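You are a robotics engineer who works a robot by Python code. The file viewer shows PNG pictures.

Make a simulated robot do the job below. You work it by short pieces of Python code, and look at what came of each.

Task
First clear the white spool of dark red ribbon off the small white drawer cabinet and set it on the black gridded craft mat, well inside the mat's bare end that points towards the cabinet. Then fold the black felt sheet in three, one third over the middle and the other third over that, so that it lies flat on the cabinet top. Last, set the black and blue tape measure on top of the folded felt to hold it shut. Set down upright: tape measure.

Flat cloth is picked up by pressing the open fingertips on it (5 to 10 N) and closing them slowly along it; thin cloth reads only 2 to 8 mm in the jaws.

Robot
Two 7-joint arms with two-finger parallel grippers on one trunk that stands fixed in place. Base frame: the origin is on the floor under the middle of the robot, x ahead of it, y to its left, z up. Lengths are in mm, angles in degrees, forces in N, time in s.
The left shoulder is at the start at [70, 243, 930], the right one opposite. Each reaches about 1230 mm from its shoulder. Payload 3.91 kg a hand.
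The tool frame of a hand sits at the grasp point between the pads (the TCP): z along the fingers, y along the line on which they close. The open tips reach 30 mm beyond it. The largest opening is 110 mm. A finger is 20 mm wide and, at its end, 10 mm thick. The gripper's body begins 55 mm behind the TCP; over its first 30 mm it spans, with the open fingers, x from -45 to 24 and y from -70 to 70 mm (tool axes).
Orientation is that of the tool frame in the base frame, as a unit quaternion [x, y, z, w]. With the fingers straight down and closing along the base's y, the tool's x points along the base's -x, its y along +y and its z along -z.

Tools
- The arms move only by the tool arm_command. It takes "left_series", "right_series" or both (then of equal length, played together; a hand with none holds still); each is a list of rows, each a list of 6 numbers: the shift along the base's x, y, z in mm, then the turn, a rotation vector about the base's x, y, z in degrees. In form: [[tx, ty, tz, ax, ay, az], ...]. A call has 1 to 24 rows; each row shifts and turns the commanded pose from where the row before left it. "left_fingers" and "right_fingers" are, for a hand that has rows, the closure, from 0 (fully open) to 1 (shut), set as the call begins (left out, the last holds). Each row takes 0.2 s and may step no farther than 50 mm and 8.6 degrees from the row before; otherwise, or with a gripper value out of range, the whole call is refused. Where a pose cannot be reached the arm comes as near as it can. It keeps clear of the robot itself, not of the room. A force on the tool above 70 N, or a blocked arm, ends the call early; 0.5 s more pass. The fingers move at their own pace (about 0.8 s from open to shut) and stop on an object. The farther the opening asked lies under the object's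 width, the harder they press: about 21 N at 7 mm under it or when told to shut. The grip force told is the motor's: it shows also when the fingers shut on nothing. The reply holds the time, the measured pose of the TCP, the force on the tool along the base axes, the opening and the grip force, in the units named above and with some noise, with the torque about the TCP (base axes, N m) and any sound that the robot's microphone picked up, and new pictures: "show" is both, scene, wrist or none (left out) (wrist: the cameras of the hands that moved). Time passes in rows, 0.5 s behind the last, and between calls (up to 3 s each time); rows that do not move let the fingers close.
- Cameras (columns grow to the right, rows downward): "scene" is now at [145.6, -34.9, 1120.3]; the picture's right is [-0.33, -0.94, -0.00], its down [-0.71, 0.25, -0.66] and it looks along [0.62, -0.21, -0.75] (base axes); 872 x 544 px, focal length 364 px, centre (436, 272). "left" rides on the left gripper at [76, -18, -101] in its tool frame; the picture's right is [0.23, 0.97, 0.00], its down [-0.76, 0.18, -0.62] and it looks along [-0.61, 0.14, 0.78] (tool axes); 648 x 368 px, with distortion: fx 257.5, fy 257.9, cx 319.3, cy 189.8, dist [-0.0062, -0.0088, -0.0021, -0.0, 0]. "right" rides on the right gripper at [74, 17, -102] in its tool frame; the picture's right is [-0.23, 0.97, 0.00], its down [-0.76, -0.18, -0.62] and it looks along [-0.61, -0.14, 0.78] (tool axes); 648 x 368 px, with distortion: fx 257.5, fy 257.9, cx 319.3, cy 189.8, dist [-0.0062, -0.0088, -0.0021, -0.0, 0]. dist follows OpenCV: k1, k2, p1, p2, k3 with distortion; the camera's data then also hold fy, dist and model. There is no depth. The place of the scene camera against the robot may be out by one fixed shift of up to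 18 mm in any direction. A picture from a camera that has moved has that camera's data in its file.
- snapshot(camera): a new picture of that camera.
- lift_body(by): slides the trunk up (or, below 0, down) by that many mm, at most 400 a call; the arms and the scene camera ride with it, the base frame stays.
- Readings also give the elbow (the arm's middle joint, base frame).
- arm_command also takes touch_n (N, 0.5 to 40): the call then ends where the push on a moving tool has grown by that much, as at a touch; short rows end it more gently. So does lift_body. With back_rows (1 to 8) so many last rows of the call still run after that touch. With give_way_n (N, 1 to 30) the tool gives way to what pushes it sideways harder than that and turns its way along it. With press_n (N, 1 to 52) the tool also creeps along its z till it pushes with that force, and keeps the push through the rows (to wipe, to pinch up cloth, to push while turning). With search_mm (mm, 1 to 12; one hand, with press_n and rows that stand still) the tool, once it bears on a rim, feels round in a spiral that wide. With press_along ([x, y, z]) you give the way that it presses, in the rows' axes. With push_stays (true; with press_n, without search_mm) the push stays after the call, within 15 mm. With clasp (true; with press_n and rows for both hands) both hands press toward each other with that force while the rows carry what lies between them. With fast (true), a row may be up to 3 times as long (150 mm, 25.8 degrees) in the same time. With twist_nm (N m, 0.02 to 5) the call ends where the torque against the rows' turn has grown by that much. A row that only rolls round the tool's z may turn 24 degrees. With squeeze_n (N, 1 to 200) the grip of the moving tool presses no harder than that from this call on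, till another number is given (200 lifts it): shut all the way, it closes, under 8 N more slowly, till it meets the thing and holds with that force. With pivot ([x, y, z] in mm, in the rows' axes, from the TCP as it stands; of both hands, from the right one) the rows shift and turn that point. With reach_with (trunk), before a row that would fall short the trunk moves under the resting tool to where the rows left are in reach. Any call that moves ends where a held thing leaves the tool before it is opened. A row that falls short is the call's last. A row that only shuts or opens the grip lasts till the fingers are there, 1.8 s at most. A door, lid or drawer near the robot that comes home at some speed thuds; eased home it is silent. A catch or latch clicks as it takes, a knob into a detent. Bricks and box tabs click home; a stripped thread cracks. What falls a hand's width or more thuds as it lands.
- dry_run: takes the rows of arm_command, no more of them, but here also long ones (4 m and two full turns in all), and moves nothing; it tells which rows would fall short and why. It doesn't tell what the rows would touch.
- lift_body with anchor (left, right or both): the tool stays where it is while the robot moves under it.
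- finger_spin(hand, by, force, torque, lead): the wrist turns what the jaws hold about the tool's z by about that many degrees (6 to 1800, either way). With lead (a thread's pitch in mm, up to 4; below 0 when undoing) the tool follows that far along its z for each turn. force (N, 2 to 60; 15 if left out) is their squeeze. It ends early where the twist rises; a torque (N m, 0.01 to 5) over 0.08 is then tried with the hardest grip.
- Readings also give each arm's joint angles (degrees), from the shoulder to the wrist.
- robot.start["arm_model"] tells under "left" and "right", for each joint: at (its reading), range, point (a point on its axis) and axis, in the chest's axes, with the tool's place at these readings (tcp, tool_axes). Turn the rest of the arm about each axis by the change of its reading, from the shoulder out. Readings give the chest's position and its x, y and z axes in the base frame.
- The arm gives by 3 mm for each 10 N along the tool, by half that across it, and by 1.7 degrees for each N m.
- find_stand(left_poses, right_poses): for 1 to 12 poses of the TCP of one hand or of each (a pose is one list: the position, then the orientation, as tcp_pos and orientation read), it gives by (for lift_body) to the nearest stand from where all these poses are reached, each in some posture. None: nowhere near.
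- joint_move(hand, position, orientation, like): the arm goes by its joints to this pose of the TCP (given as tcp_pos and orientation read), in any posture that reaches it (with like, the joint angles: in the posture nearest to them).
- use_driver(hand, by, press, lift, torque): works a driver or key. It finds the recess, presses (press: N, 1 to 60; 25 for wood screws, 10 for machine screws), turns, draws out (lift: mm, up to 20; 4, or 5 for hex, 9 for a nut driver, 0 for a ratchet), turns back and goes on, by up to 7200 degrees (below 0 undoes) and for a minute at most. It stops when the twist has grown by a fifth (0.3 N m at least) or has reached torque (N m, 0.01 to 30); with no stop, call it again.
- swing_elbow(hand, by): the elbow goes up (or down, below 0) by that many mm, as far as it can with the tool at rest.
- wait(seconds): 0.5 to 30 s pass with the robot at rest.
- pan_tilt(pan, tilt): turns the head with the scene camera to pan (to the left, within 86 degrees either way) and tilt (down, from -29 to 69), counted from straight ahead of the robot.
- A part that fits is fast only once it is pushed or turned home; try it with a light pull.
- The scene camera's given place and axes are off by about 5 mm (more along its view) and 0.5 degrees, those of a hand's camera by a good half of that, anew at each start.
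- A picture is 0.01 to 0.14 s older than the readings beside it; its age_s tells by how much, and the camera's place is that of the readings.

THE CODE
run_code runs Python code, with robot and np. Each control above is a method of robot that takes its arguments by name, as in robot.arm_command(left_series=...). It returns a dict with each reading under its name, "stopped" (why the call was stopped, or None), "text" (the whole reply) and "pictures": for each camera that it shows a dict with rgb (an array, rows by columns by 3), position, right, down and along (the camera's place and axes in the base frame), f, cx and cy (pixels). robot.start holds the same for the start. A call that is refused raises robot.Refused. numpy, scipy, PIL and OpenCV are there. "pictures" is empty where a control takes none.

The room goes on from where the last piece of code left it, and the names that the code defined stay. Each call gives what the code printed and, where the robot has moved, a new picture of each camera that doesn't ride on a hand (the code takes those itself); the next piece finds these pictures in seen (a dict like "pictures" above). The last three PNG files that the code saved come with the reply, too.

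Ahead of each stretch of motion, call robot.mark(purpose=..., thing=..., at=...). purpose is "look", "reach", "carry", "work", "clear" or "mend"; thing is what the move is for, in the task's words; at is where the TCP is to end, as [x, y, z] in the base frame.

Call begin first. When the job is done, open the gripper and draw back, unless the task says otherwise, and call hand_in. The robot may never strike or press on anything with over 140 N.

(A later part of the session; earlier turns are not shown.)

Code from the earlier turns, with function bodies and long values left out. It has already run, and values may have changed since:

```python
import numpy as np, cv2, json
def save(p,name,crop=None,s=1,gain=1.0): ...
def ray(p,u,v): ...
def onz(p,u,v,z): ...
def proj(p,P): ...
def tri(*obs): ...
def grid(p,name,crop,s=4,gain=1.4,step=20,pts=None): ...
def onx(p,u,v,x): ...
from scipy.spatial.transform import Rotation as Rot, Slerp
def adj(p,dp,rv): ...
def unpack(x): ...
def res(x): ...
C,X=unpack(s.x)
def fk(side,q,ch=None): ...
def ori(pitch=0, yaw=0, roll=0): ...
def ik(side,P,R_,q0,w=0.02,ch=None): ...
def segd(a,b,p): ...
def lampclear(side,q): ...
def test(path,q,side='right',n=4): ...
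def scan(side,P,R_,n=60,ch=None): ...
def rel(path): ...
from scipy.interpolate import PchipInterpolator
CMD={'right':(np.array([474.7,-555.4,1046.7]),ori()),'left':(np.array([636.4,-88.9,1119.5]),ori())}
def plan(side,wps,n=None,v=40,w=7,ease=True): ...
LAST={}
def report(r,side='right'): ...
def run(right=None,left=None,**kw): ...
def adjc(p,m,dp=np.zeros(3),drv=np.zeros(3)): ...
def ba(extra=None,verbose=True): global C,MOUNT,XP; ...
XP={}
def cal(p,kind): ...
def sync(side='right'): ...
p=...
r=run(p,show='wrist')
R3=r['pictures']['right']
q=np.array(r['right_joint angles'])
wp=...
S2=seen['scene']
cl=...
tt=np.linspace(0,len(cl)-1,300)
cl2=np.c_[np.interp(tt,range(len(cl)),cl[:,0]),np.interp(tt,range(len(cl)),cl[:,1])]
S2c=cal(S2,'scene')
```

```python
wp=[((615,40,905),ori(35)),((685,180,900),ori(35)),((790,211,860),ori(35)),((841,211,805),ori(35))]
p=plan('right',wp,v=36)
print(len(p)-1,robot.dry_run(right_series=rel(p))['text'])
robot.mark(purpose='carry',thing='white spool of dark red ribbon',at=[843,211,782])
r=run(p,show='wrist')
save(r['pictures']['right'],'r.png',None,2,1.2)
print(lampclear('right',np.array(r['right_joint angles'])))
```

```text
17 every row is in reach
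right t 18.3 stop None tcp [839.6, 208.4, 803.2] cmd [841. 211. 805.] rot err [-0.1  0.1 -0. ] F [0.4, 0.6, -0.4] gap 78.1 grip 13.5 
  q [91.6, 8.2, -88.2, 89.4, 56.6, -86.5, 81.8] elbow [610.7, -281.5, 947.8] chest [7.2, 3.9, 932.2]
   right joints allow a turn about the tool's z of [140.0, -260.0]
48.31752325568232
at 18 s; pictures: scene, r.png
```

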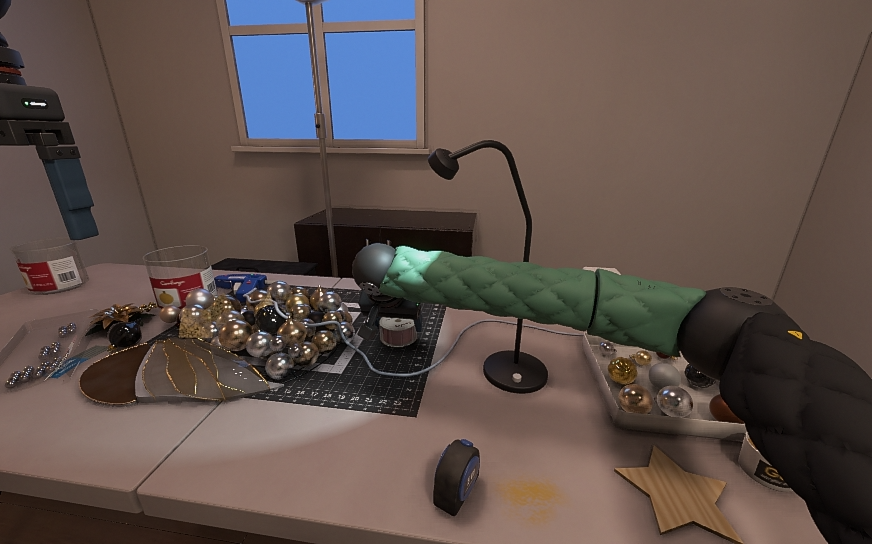

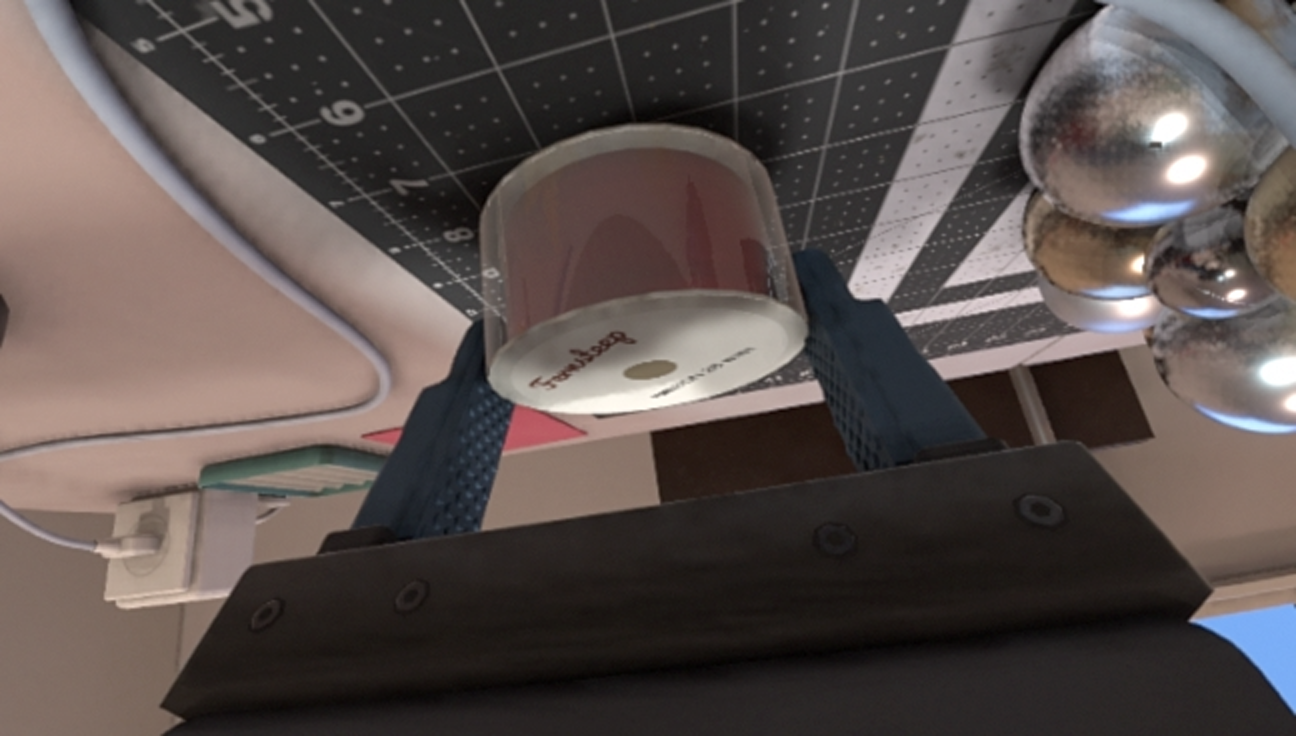

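```python
sync()
P0=CMD['right'][0]
zs=[797,791,787,784,781,778.5,776,774]
p=[CMD['right']]+[(np.array([P0[0]+min(6,3*(i+1)),P0[1],z]),ori(35)) for i,z in enumerate(zs)]
r=run(p,touch_n=3,show='wrist')
save(r['pictures']['right'],'r.png',None,2,1.2)
```

```text
right t 20.0 stop stopped in row 6 (right hand): the force on the tool changed by as much as was asked; the commanded pose now lies on the row's line, as far along as the tool got tcp [846.4, 207.6, 787.8] cmd [846.4 207.6 787.8] rot err [0. 0. 0.] F [0.5, 0.5, 0.1] gap 78.1 grip 13.9 
  q [90.4, 8.2, -88.6, 88.7, 55.4, -85.6, 81.6] elbow [611.2, -282.8, 940.9] chest [7.3, 3.9, 932.2]
   right joints allow a turn about the tool's z of [140.0, -260.0]
   stopped in row 6 (right hand) the force on the tool changed by as much as was asked; the commanded pose now lies on the row's line, as far along as the tool got
at 20 s; pictures: scene, r.png
```

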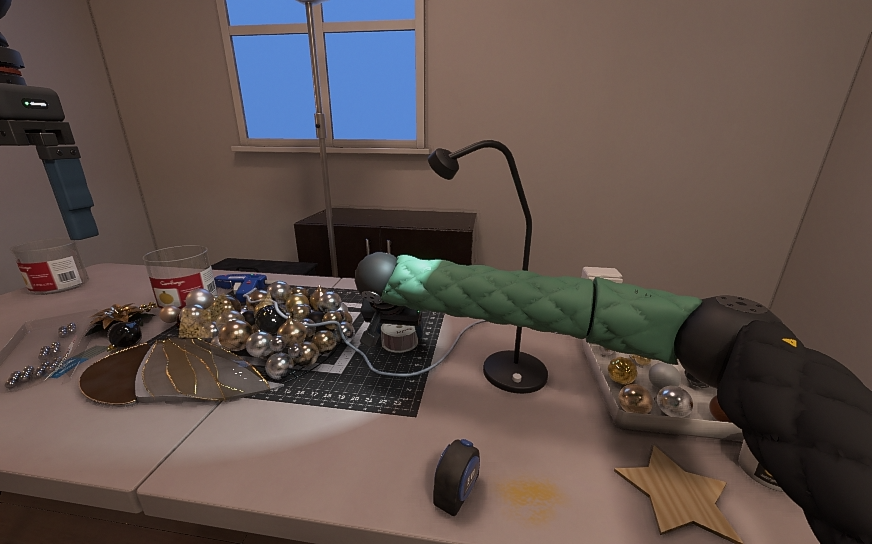

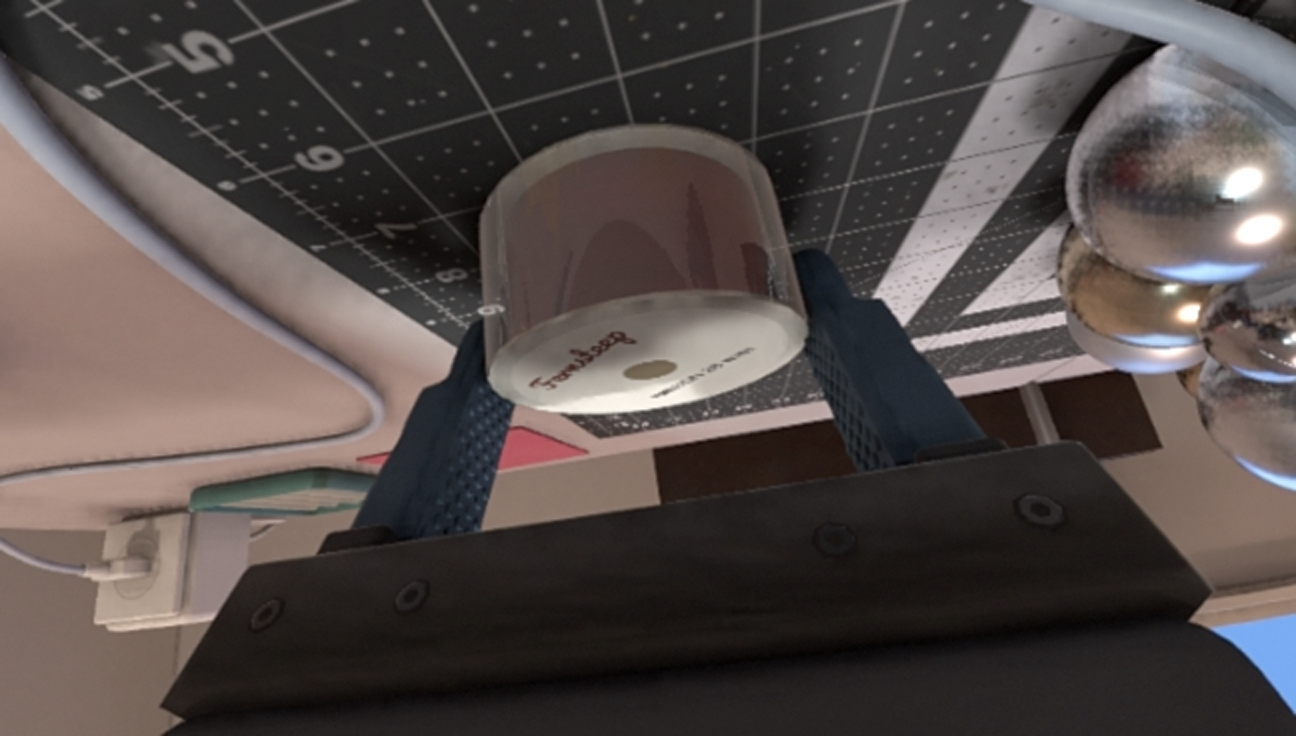

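```python
CMD['right']=(CMD['right'][0],ori(35))
robot.mark(purpose='clear',thing='white spool of dark red ribbon',at=[785,206,865])
p=plan('right',[((830,207.6,822),ori(35)),((785,206,865),ori(35))],v=28)
p=[p[0],p[0]]+p
r=run(p,right_fingers=0.0,show='wrist')
save(r['pictures']['right'],'r.png',None,2,1.2)
sync()
def orif(lean,yaw=90):
    # closing along base x; lean>0: fingers point to -x (wrist on the +x side)
    return Rot.from_euler('y',lean,degrees=True)*ori(0,yaw)
print(orif(45).as_matrix().round(2))
q=np.array(r['right_joint angles'])
for yaw in (90,-90):
    path=[CMD['right'],((680,170,900),ori(35)),((605,20,905),ori(30)),((600,-300,900),ori(15,yaw/2)),((620,-600,810),ori(0,yaw*.9)),((632,-667,740),orif(0,yaw)),((632,-667,656),orif(0,yaw)),((690,-667,710),orif(15,yaw)),((770,-667,662),orif(45,yaw)),((830,-667,700),orif(40,yaw)),((862,-667,656),orif(0,yaw)),((800,-667,710),orif(-15,yaw)),((725,-667,665),orif(-45,yaw))]
    print(yaw,robot.dry_run(right_series=rel(path))['text']); test(path,q,n=3)
```

```text
right t 22.5 stop None tcp [782.5, 205.2, 865.7] cmd [785. 206. 865.] rot err [-0.1  0.1 -0. ] F [-0.1, 0.1, 0.1] gap 110.1 grip 0.1 
  q [94.1, 9.3, -84.6, 96.5, 59.4, -93.0, 85.0] elbow [610.8, -295.5, 980.5] chest [7.9, 4.6, 933.4]
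   right joints allow a turn about the tool's z of [110.0, -260.0]
[[-0.   -0.71 -0.71]
 [-1.    0.    0.  ]
 [ 0.    0.71 -0.71]]
90 every row is in reach
(680, 170, 900) [  96.   13.  -82.  110.   63. -100.   93.] err 0.0 elbow [ 602. -325.  991.] lamp 92
(605, 20, 905) [  95.   29.  -77.  127.   72. -103.   94.] err 0.0 elbow [ 559. -470.  981.] lamp 136
(600, -300, 900) [ 87.  68. -67. 128.  98. -92.  15.] err 0.0 elbow [ 302. -733.  934.] lamp 132
(620, -600, 810) [ 81.  84. -72. 110.  92. -98. -56.] err 0.0 elbow [ 158. -778.  927.] lamp 349
(632, -667, 740) [ 77.  86. -76. 103.  89. -91. -73.] err 0.0 elbow [ 144. -780.  922.] lamp 539
(632, -667, 656) [ 72.  85. -80. 103.  87. -83. -73.] err 0.0 elbow [ 148. -779.  911.] lamp 581
(690, -667, 710) [  78.   75.  -78.   89.   91. -104.  -75.] err 0.0 elbow [ 246. -755.  899.] lamp 565
(770, -667, 662) [  97.   52. -123.   58.  110. -115.  -88.] err 0.0 elbow [ 430. -647.  955.] lamp 558
(830, -667, 700) [  97.   46. -121.   47.  110. -115.  -93.] err 0.0 elbow [ 469. -609.  962.] lamp 539
(862, -667, 656) [  99.   59. -115.   68.  101.  -76.  -83.] err 0.0 elbow [ 376. -689.  962.] lamp 554
(800, -667, 710) [ 105.   72. -113.   87.   91.  -67.  -75.] err 0.0 elbow [ 262. -748.  966.] lamp 564
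(725, -667, 665) [ 101.   88. -115.  106.   63.  -35.  -58.] err 0.0 elbow [ 120. -783.  923.] lamp 570
-90 every row is in reach
(680, 170, 900) [  96.   13.  -82.  110.   63. -100.   93.] err 0.0 elbow [ 602. -325.  991.] lamp 92
(605, 20, 905) [  95.   29.  -77.  127.   72. -103.   94.] err 0.0 elbow [ 559. -470.  981.] lamp 136
(600, -300, 900) [  92.   62.  -73.  129.   89. -110.  110.] err 0.0 elbow [ 358. -702.  953.] lamp 132
(620, -600, 810) [ 84.  85. -76. 110.  92. -98. 106.] err 0.0 elbow [ 157. -778.  930.] lamp 311
(632, -667, 740) [ 80.  86. -80. 103.  89. -91. 107.] err 0.0 elbow [ 144. -780.  924.] lamp 539
(632, -667, 656) [ 75.  85. -84. 103.  87. -82. 107.] err 0.0 elbow [ 149. -779.  914.] lamp 581
(690, -667, 710) [  81.   75.  -82.   89.   91. -103.  105.] err 0.0 elbow [ 247. -755.  906.] lamp 565
(770, -667, 662) [  97.   52. -123.   58.  110. -115.   92.] err 0.0 elbow [ 430. -647.  955.] lamp 558
(830, -667, 700) [  97.   46. -121.   47.  110. -115.   87.] err 0.0 elbow [ 469. -609.  962.] lamp 539
(862, -667, 656) [  99.   59. -115.   68.  101.  -76.   97.] err 0.0 elbow [ 376. -689.  962.] lamp 554
(800, -667, 710) [ 105.   72. -113.   87.   91.  -67.  105.] err 0.0 elbow [ 262. -748.  966.] lamp 564
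(725, -667, 665) [ 101.   88. -115.  106.   63.  -35.  122.] err 0.0 elbow [ 120. -783.  923.] lamp 570
at 22 s; pictures: scene, r.png
```

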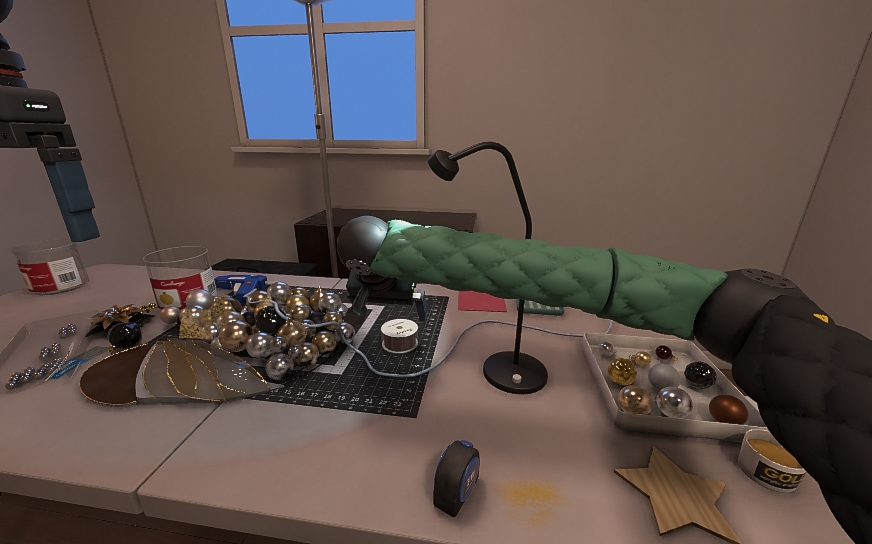

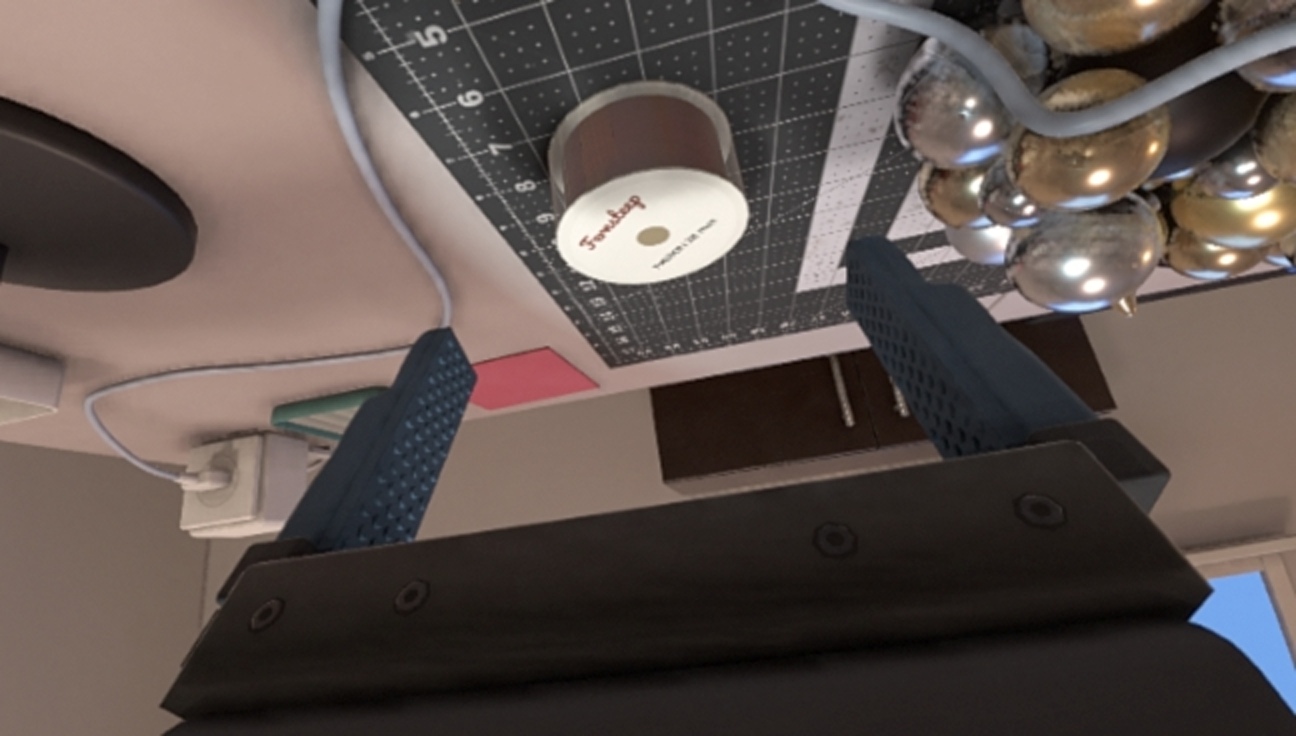

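```python
wp=[((685,165,900),ori(35)),((610,10,905),ori(30)),((600,-300,895),ori(15,42)),((615,-580,830),ori(2,84)),((629,-667,725),orif(0))]
p=plan('right',wp,n=24)
rr=np.array(rel(p)); print(np.linalg.norm(rr[:,:3],axis=1).round(),np.linalg.norm(rr[:,3:],axis=1).max())
if np.linalg.norm(rr[:,:3],axis=1).max()<49.9:
    print(robot.dry_run(right_series=rel(p))['text'])
    robot.mark(purpose='reach',thing='black felt sheet',at=[632,-667,656])
    r=run(p,right_fingers=0.6,show='wrist')
    R4=r['pictures']['right']
    grid(cal(R4,'right'),'r.png',(0,0,648,368),2,pts=[XP[k] for k in XP if k[:3] in('cab','fel')],step=40)
```

```text
[18. 38. 44. 39. 47. 51. 47. 44. 45. 46. 47. 47. 46. 46. 47. 48. 49. 47.
 45. 41. 41. 47. 38. 18.] 6.993182074015673
at 22 s; pictures: none, as the robot has not moved
```

```python
def plan(side,wps,n=None,v=40,w=7,ease=True):
    P=[CMD[side][0]]+[np.array(p,float) for p,_ in wps]; Rs=[CMD[side][1]]+[r for _,r in wps]
    seg=[max(np.linalg.norm(b-a)/v,np.degrees((B*A.inv()).magnitude())/w,1e-3) for a,b,A,B in zip(P[:-1],P[1:],Rs[:-1],Rs[1:])]
    s=np.r_[0,np.cumsum(seg)]; F=PchipInterpolator(s,np.array(P)); SL=Slerp(s,Rot.concatenate(Rs))
    uu=np.linspace(0,s[-1],600); pp=F(uu); rr=SL(uu)
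    c=np.r_[0,np.cumsum(np.maximum(np.linalg.norm(np.diff(pp,axis=0),axis=1)/v,np.degrees((rr[1:]*rr[:-1].inv()).magnitude())/w)+1e-9)]
    if n is None: n=int(np.ceil(c[-1]))+(2 if ease else 0)
    wts=np.ones(n)
    if ease and n>=4: wts[0]=wts[-1]=.35; wts[1]=wts[-2]=.75
    u=np.clip(np.interp(np.r_[0,np.cumsum(wts)]/wts.sum()*c[-1],c,uu),0,s[-1])
    pp=F(u); rr=SL(u)
    return [(pp[i],rr[i]) for i in range(n+1)]
p=plan('right',wp,n=24)
rr=np.array(rel(p)); print(np.linalg.norm(rr[:,:3],axis=1).max(),np.linalg.norm(rr[:,3:],axis=1).max())
print(robot.dry_run(right_series=rel(p))['text'])
robot.mark(purpose='reach',thing='black felt sheet',at=[632,-667,656])
r=run(p,right_fingers=0.6,show='wrist')
R4=r['pictures']['right']
grid(cal(R4,'right'),'r.png',(0,0,648,368),2,pts=[XP[k] for k in XP if k[:3] in('cab','fel')],step=40)
```

```text
46.273888557546236 7.777882554217478
every row is in reach
right t 28.4 stop None tcp [630.1, -665.8, 723.1] cmd [ 629. -667.  725.] rot err [ 0.1 -0.1  0.1] F [-0.4, 0.5, 0.0] gap 43.8 grip 0.1 
  q [71.6, 86.5, -72.8, 104.4, 88.5, -88.7, -72.5] elbow [137.7, -779.4, 927.6] chest [4.5, -0.8, 937.3]
   right joints allow a turn about the tool's z of [240.0, -100.0]
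at 28 s; pictures: scene, r.png
```

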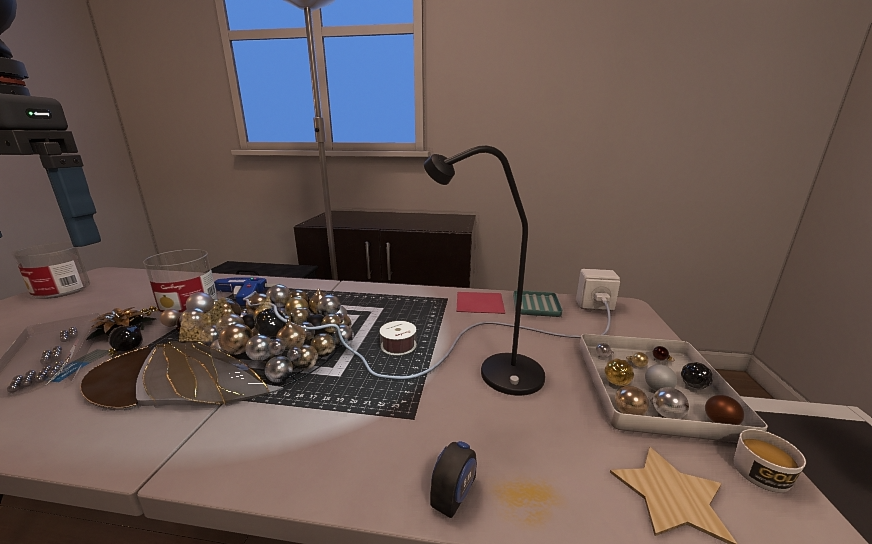

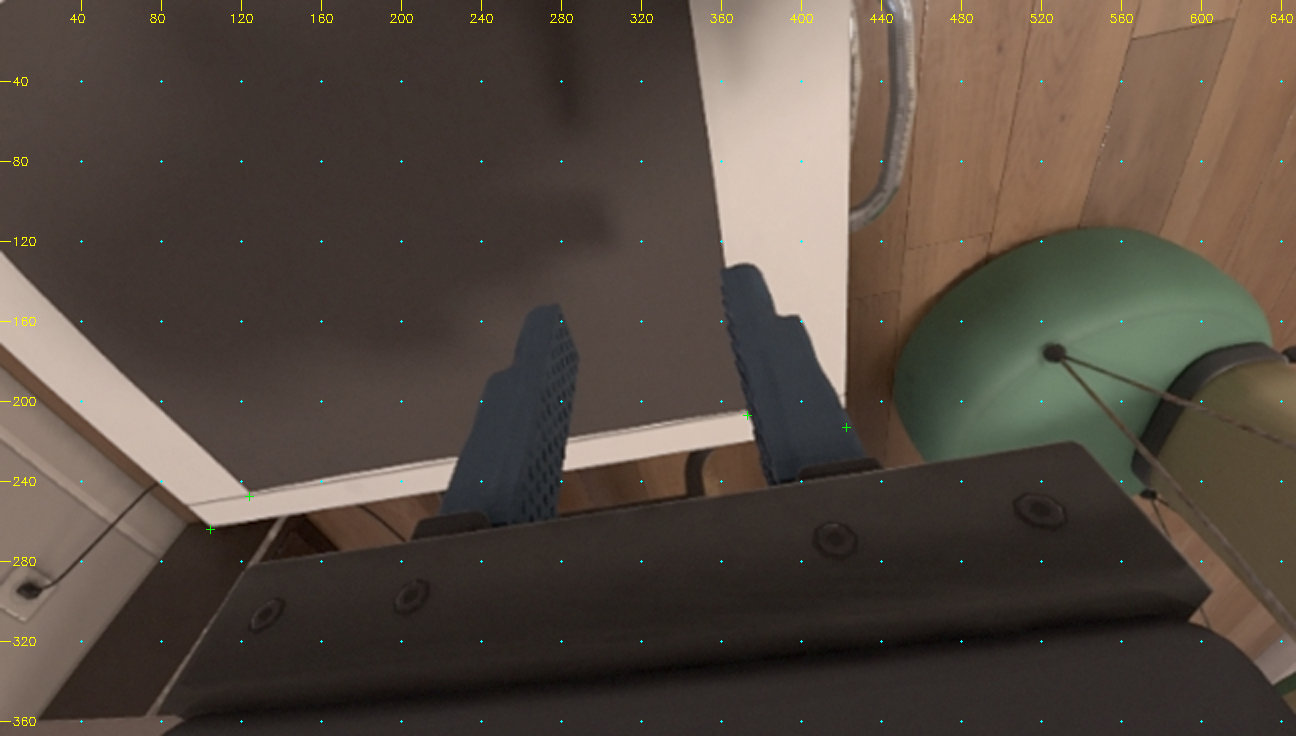

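```python
S3=seen['scene']
robot.mark(purpose='look',thing='black felt sheet',at=[630,-666,723])
r=robot.pan_tilt(pan=-24,tilt=38)
S4=r['pictures']['scene']; LAST['r']=r
grid(cal(S4,'scene'),'a.png',(480,100,780,320),4,pts=[XP[k] for k in XP if k[:3] in('cab','fel')])
R4c=cal(R4,'right')
# near edge of the felt, sub-pixel
g=R4['rgb'].astype(float).mean(2)
for v in (5,30,60,90,120):
    row=g[v,330:375]; lo,hi=row[:5].mean(),row[-5:].mean(); i=np.argmax(row>(lo+hi)/2); u=330+i-1+((lo+hi)/2-row[i-1])/(row[i]-row[i-1])
    print(v,round(u,1),onz(R4c,u,v,624).round(1))
grid(R4c,'r.png',(0,110,200,280),5)
```

```text
5 344.7 [ 600.1 -726.3  624. ]
30 348.3 [ 600.1 -712.4  624. ]
60 352.5 [ 600.  -693.9  624. ]
90 356.9 [ 599.9 -672.8  624. ]
120 360.5 [ 600.3 -648.7  624. ]
at 30 s; pictures: scene, a.png, r.png
```

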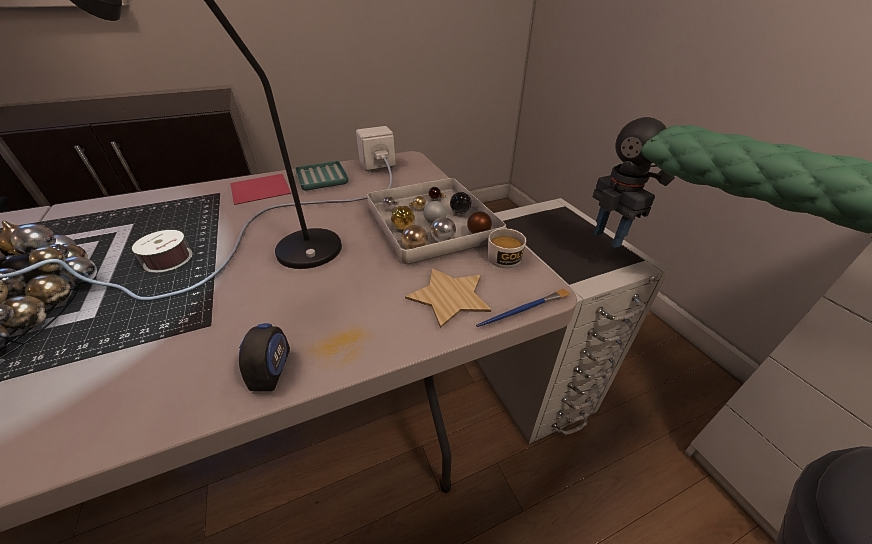

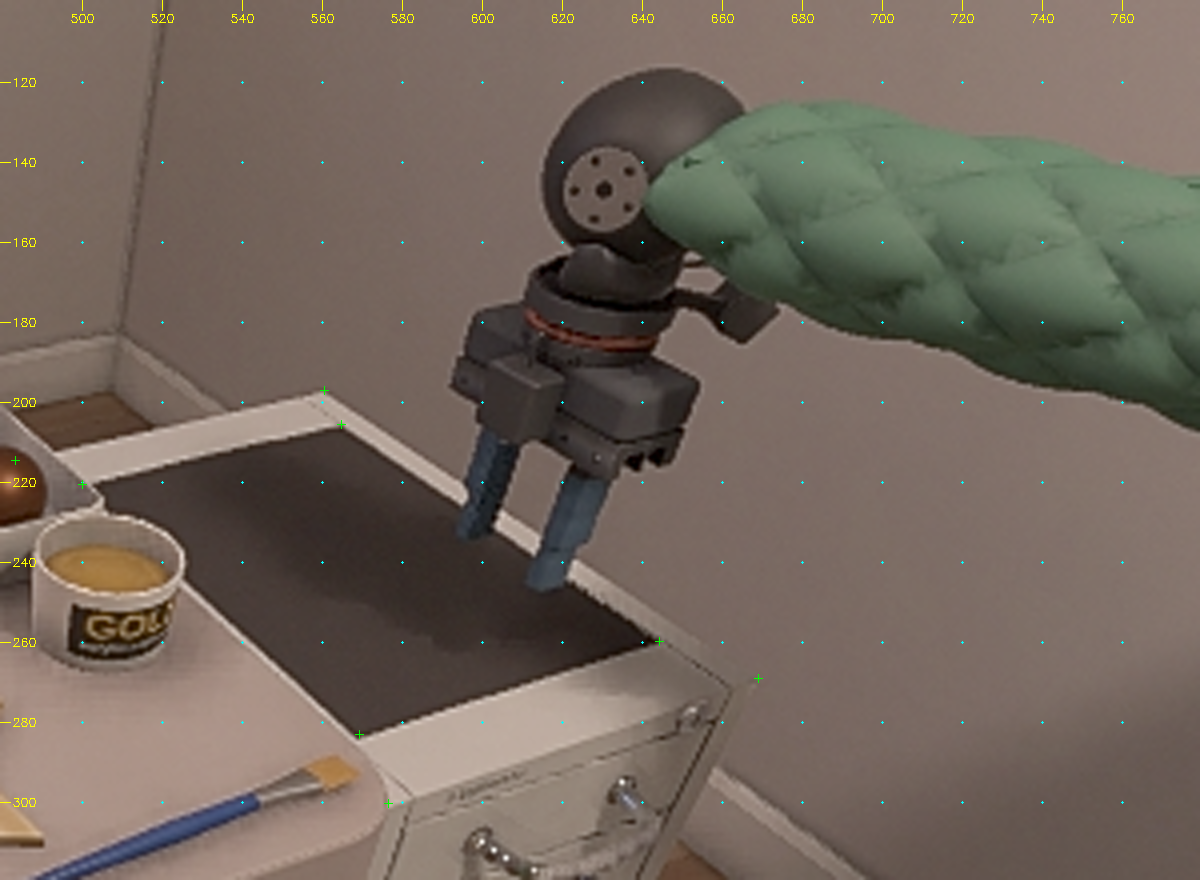

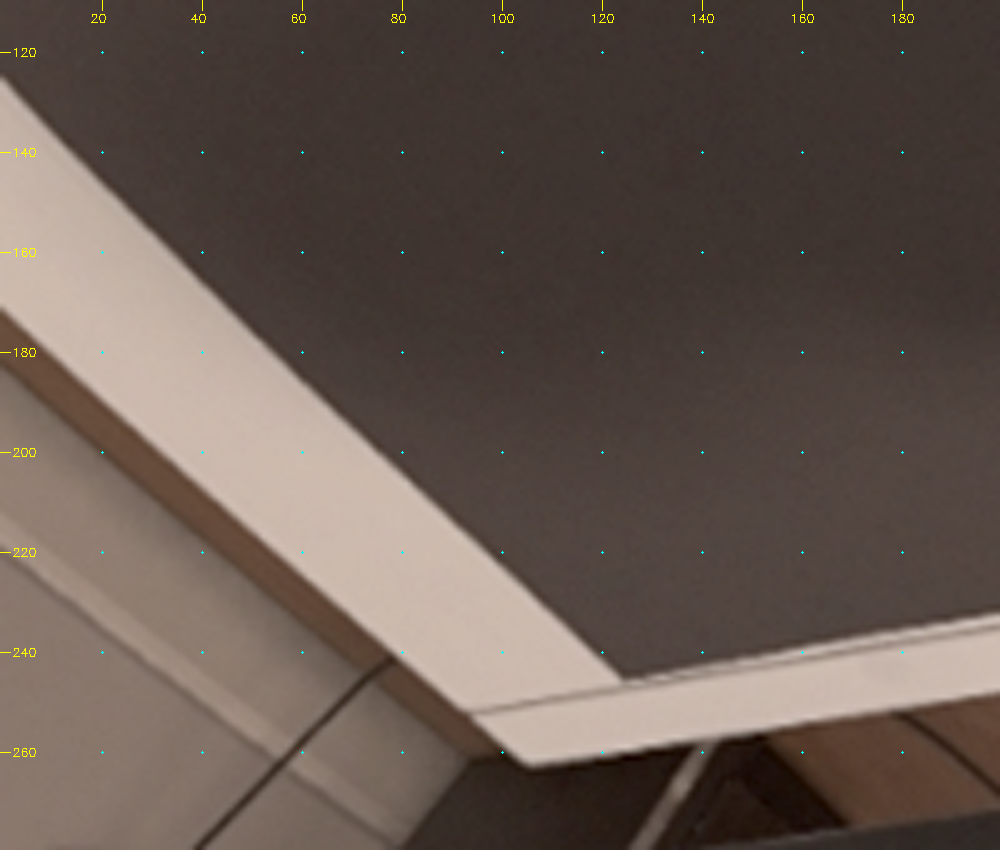

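```python
sync()
robot.mark(purpose='reach',thing='black felt sheet',at=[633,-667.5,654])
p=plan('right',[((633,-667.5,662),orif(0))],n=5)
r=run(p)
sync()
r=run([CMD['right']]*6,press_n=7,push_stays=True,show='wrist')
R5=r['pictures']['right']
grid(cal(R5,'right'),'r.png',(0,0,648,368),2,step=40,gain=1.6)
```

```text
right t 31.1 stop None tcp [633.7, -668.2, 664.2] cmd [ 633.  -667.5  662. ] rot err [ 0.1 -0.1  0.1] F [0.2, -0.7, -0.1] gap 43.8 grip 0.1 
  q [68.6, 85.7, -75.0, 103.1, 86.9, -83.8, -72.8] elbow [148.1, -778.6, 908.0] chest [4.1, 0.2, 928.6]
   right joints allow a turn about the tool's z of [240.0, -100.0]
right t 32.6 stop None tcp [634.6, -667.9, 652.0] cmd [ 634.6 -667.9  652. ] rot err [ 0.1 -0.1  0.1] F [-0.1, -0.9, 0.5] gap 43.8 grip 0.1 
  q [67.7, 85.5, -75.3, 102.9, 86.5, -82.7, -72.8] elbow [146.1, -777.1, 909.7] chest [4.0, 0.3, 928.7]
   left_mean force [-0.14, -0.15, -0.19]
   right_mean force [-0.25, 0.24, 0.37]
   right_still pressing with 7
   right joints allow a turn about the tool's z of [240.0, -100.0]
at 33 s; pictures: scene, r.png
```

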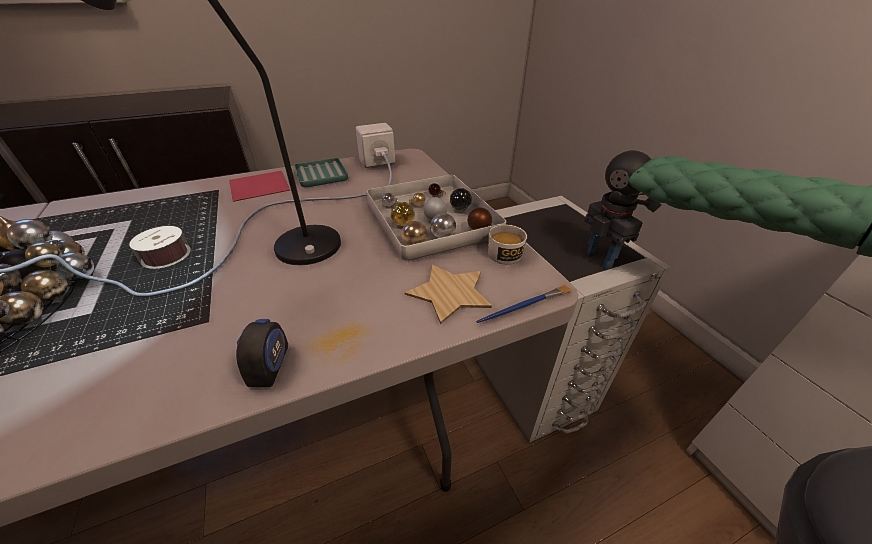

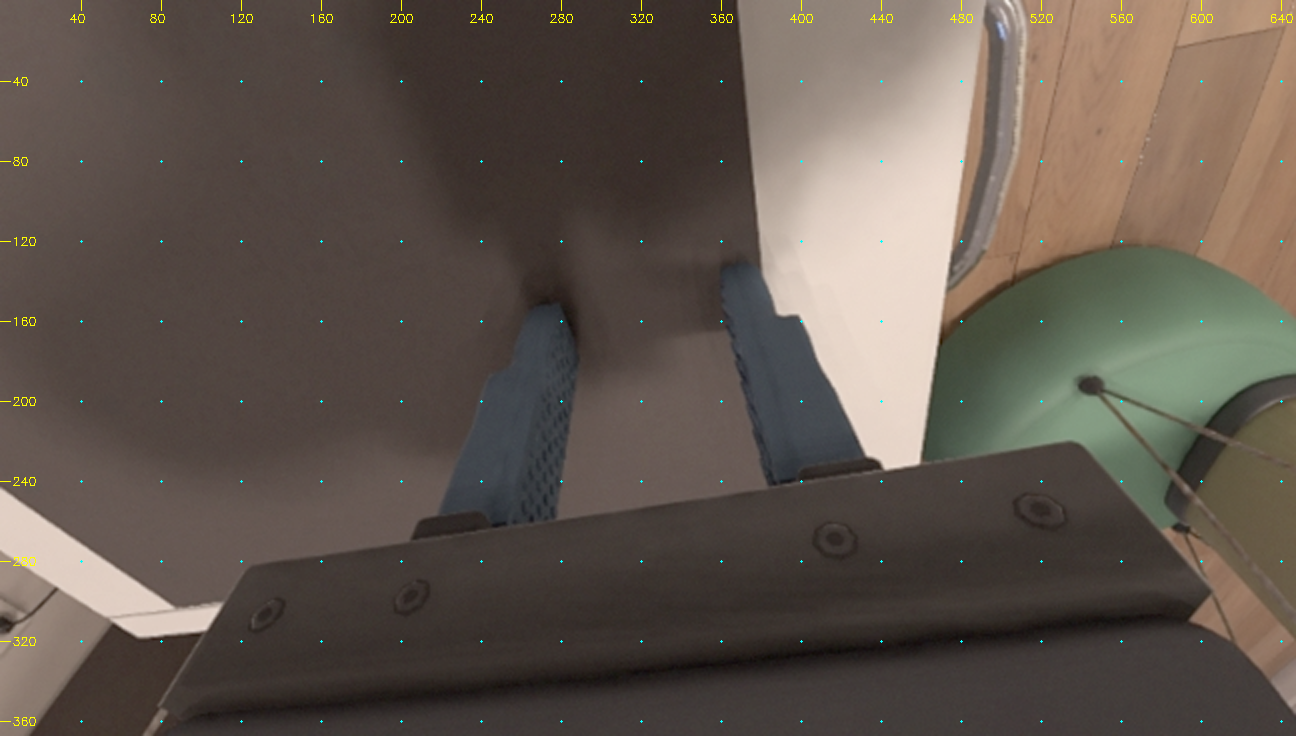

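```python
r=run([CMD['right']]*5,press_n=7,push_stays=True,show='wrist')
R5=r['pictures']['right']
grid(cal(R5,'right'),'r.png',(200,60,450,260),4,step=20,gain=1.8)
```

```text
right t 33.6 stop None tcp [634.5, -668.0, 651.9] cmd [ 634.5 -668.   651.9] rot err [-0.1 -0.1  0.1] F [0.5, -0.2, 6.6] gap 43.5 grip 0.0 
  q [67.7, 85.5, -75.3, 102.8, 86.5, -82.7, -72.8] elbow [146.1, -777.1, 909.7] chest [3.8, 0.7, 928.7]
   left_mean force [-0.15, -0.38, -0.04]
   right_mean force [0.71, -0.26, 5.56]
   right_still pressing with 7
   right joints allow a turn about the tool's z of [240.0, -100.0]
at 34 s; pictures: scene, r.png
```

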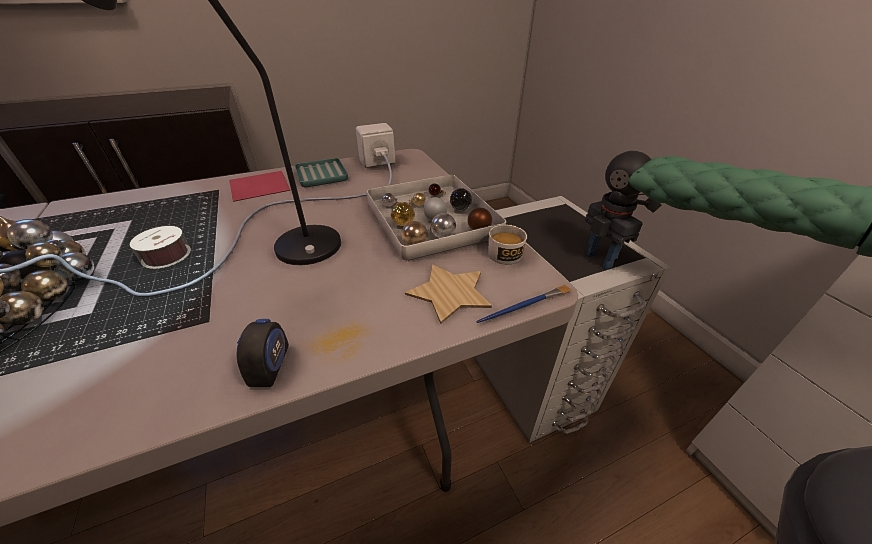

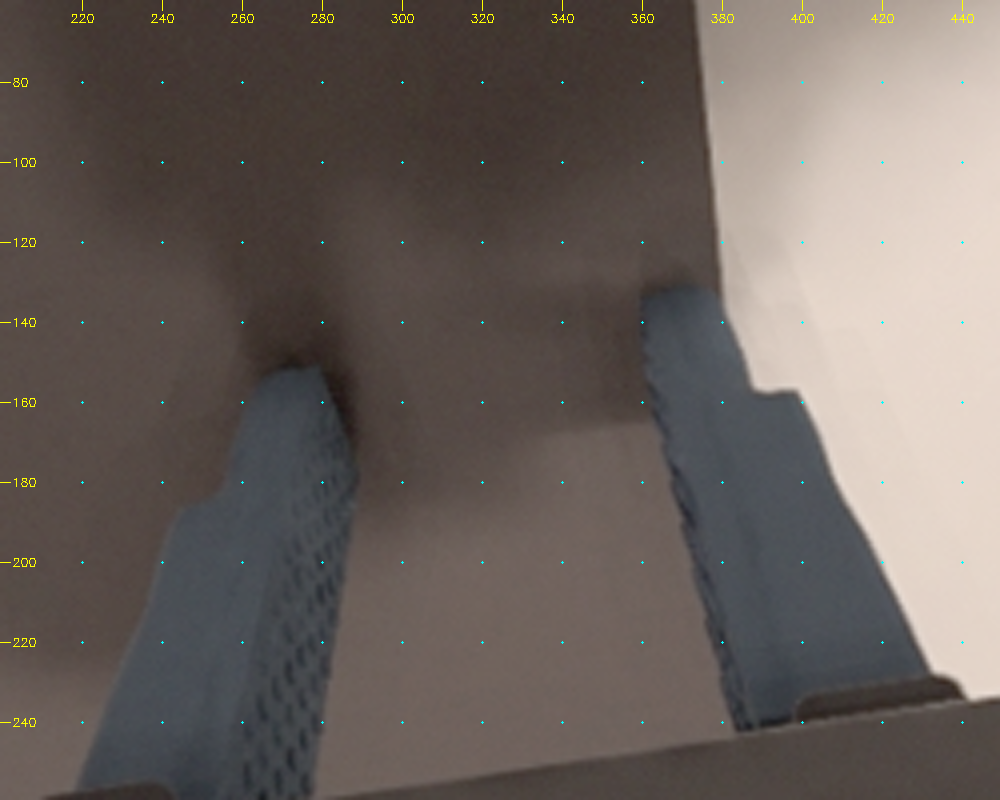

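```python
robot.mark(purpose='work',thing='black felt sheet',at=[634.5,-668,652])
r=run([CMD['right']]*8,press_n=7,right_fingers=1.0,squeeze_n=7.5,show='wrist')
R6=r['pictures']['right']
grid(cal(R6,'right'),'r.png',(0,0,648,368),2,step=40,gain=1.8)
s=robot.snapshot(camera='scene')['pictures']['scene']
grid(cal(s,'scene'),'a.png',(500,170,680,310),6,gain=2.0)
```

```text
right t 38.0 stop None tcp [634.4, -667.7, 651.9] cmd [ 634.4 -667.7  651.9] rot err [-0.2 -0.1  0.2] F [0.4, -0.5, 8.9] gap 10.8 grip 9.3 
  q [67.5, 85.5, -75.1, 102.8, 86.3, -82.7, -72.7] elbow [146.1, -777.1, 909.7] chest [4.4, 0.5, 928.0]
   left_mean force [-0.13, -0.01, -0.03]
   right_mean force [-0.01, -0.66, 6.65]
   right joints allow a turn about the tool's z of [240.0, -100.0]
at 38 s; pictures: scene, r.png, a.png
```

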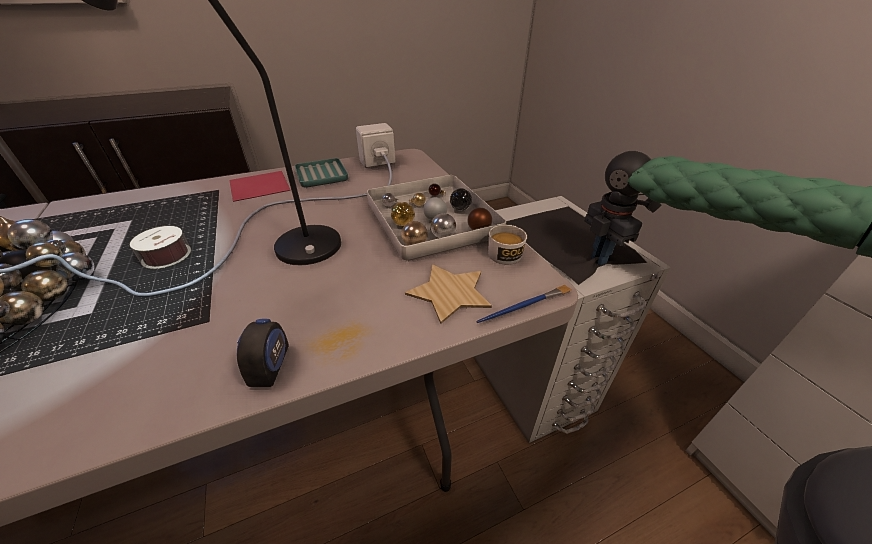

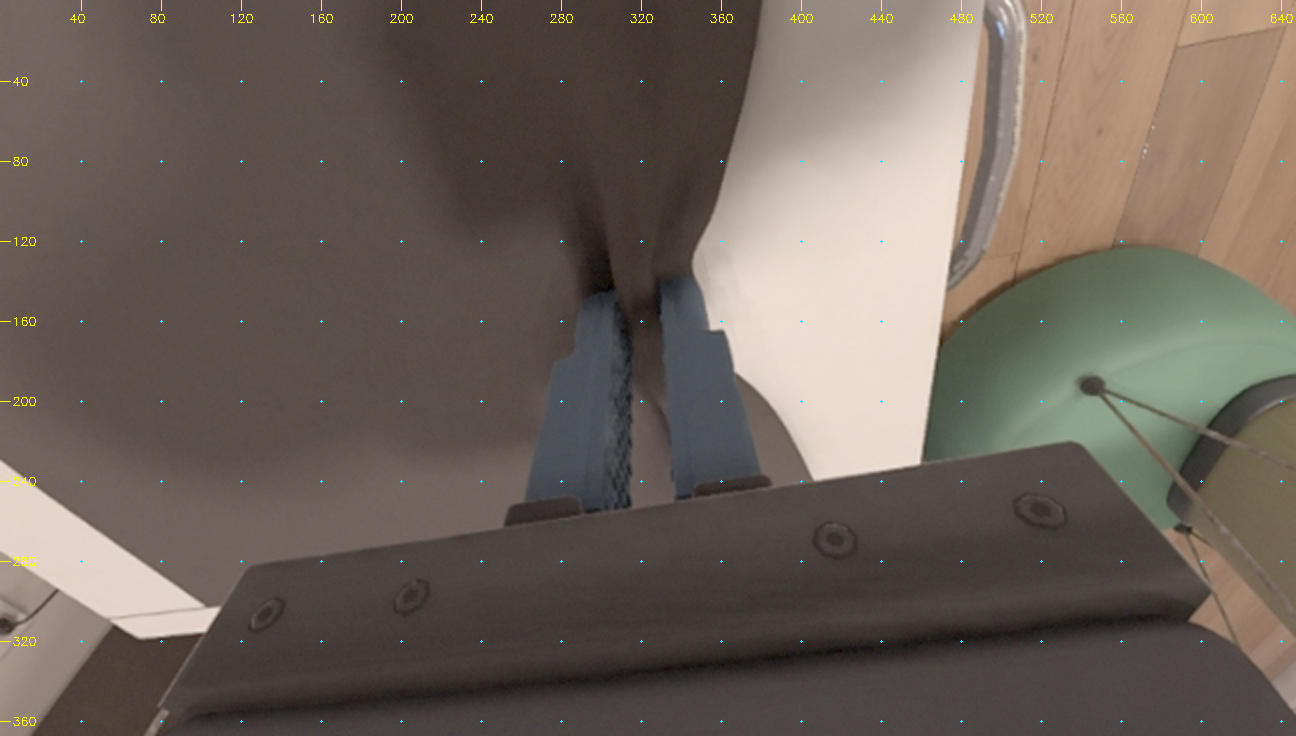

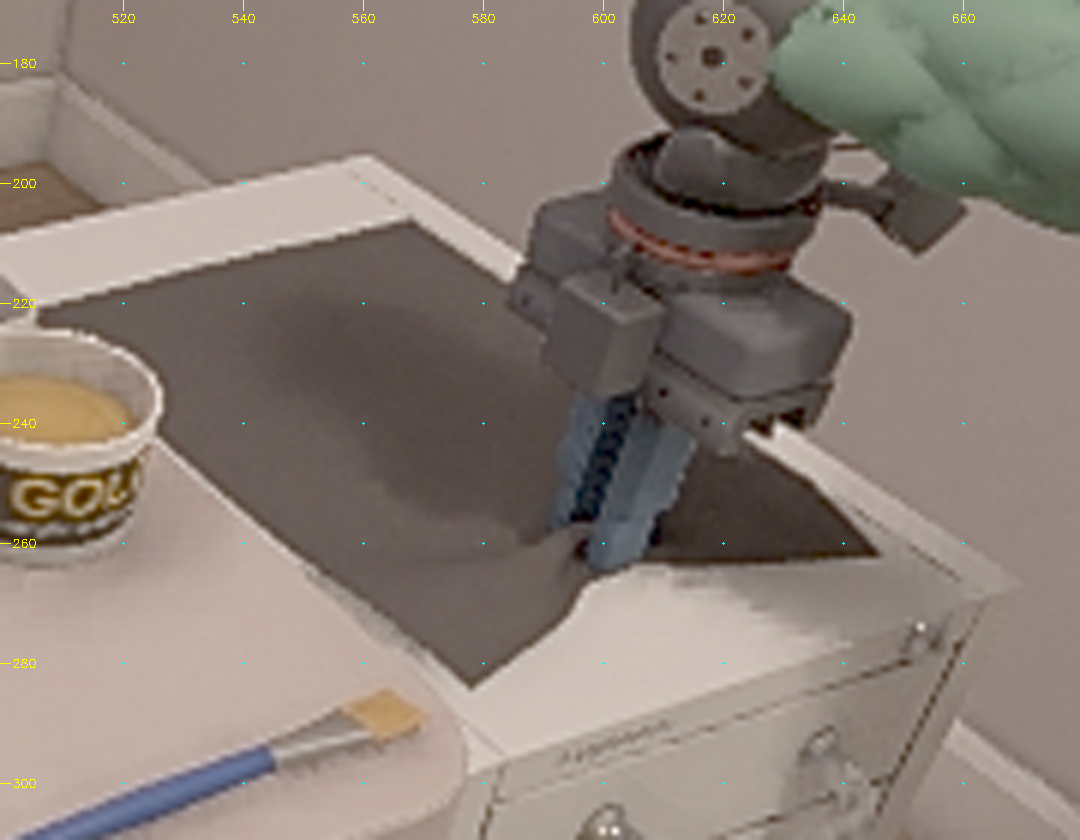

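```python
import time, shutil, os
print(shutil.which('gcc'), os.cpu_count())
ZF=622
S5=cal(s,'scene'); R6c=cal(R6,'right')
for n,uv in dict(FL=(578,284),FR=(646,261.7),BR=(568,206),cabFR=(669.5,267),cabBR=(560.3,195.2),cabFL=(577,298.5)).items(): print(n,onz(S5,*uv,ZF).round(1))
for uv in[(0,231),(50,266),(102,302.5),(381,2),(375,40),(357,105),(346,130),(380,196),(405,236)]: print(uv,onz(R6c,*uv,ZF).round(1))
print('before',[onz(cal(R5,'right'),*uv,ZF).round(1) for uv in[(0,243),(87,303.5),(68,318.5)]])
grid(R6c,'r.png',(240,40,420,260),5,step=20,gain=2.2)
```

```text
None 2
FL [ 587.4 -566.9  622. ]
FR [ 589.  -772.9  622. ]
BR [ 885.1 -784.5  622. ]
cabFR [ 552.1 -806.9  622. ]
cabBR [ 951.4 -809.   622. ]
cabFL [ 550.7 -532.8  622. ]
(0, 231) [ 888.1 -657.2  622. ]
(50, 266) [ 885.5 -612.3  622. ]
(102, 302.5) [ 885.  -550.7  622. ]
(381, 2) [ 594.  -730.8  622. ]
(375, 40) [ 597.7 -717.8  622. ]
(357, 105) [ 609.4 -691.   622. ]
(346, 130) [ 617.  -678.8  622. ]
(380, 196) [ 603.  -628.2  622. ]
(405, 236) [ 588.1 -585.1  622. ]
before [array([ 903.1, -646.4,  622. ]), array([ 903.1, -552.3,  622. ]), array([ 952.1, -528.1,  622. ])]
at 38 s; pictures: r.png
```

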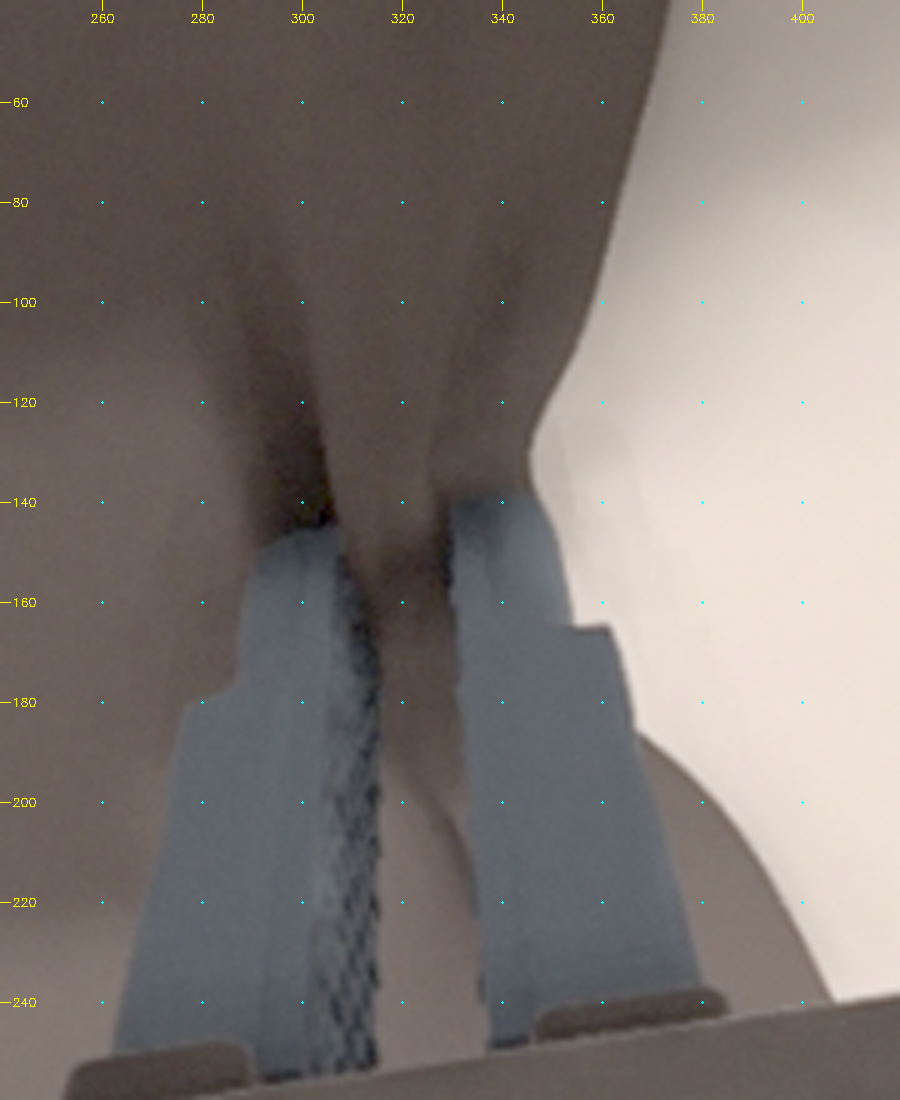

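```python
sync()
def tipw(x,h,lean,y=-667.7,yaw=90):
    # TCP pose that puts the finger tips' middle at (x,y,ZF+h)
    R_=orif(lean,yaw); return (np.array([x,y,ZF+h])-30*R_.as_matrix()[:,2],R_)
def look(r,crop=(490,150,690,310),gain=2.0,pts=None):
    global HP,SP
    HP=cal(r['pictures']['right'] if r and 'right' in r['pictures'] else robot.snapshot(camera='right')['pictures']['right'],'right')
    SP=cal(robot.snapshot(camera='scene')['pictures']['scene'],'scene')
    grid(HP,'r.png',(0,0,648,368),2,step=40,gain=1.8,pts=pts)
    grid(SP,'a.png',crop,6,gain=gain,pts=pts)
robot.mark(purpose='work',thing='black felt sheet',at=tipw(724,14,45)[0].round().tolist())
p=plan('right',[tipw(641,22,2),tipw(665,55,10)],v=12)
p=[p[0]]+p
r=run(p,right_fingers=1.0,squeeze_n=20,show='wrist')
look(r)
H1,SC1=HP,SP
```

```text
right t 40.8 stop None tcp [669.6, -667.3, 701.9] cmd [ 670.2 -667.7  706.5] rot err [-0.3 -0.1 -0.1] F [0.1, -0.1, 0.1] gap 10.2 grip 18.2 
  q [71.5, 78.8, -72.1, 95.1, 88.8, -99.3, -74.0] elbow [205.4, -768.0, 895.9] chest [5.4, -0.3, 927.9]
   right joints allow a turn about the tool's z of [240.0, -90.0]
at 41 s; pictures: scene, r.png, a.png
```

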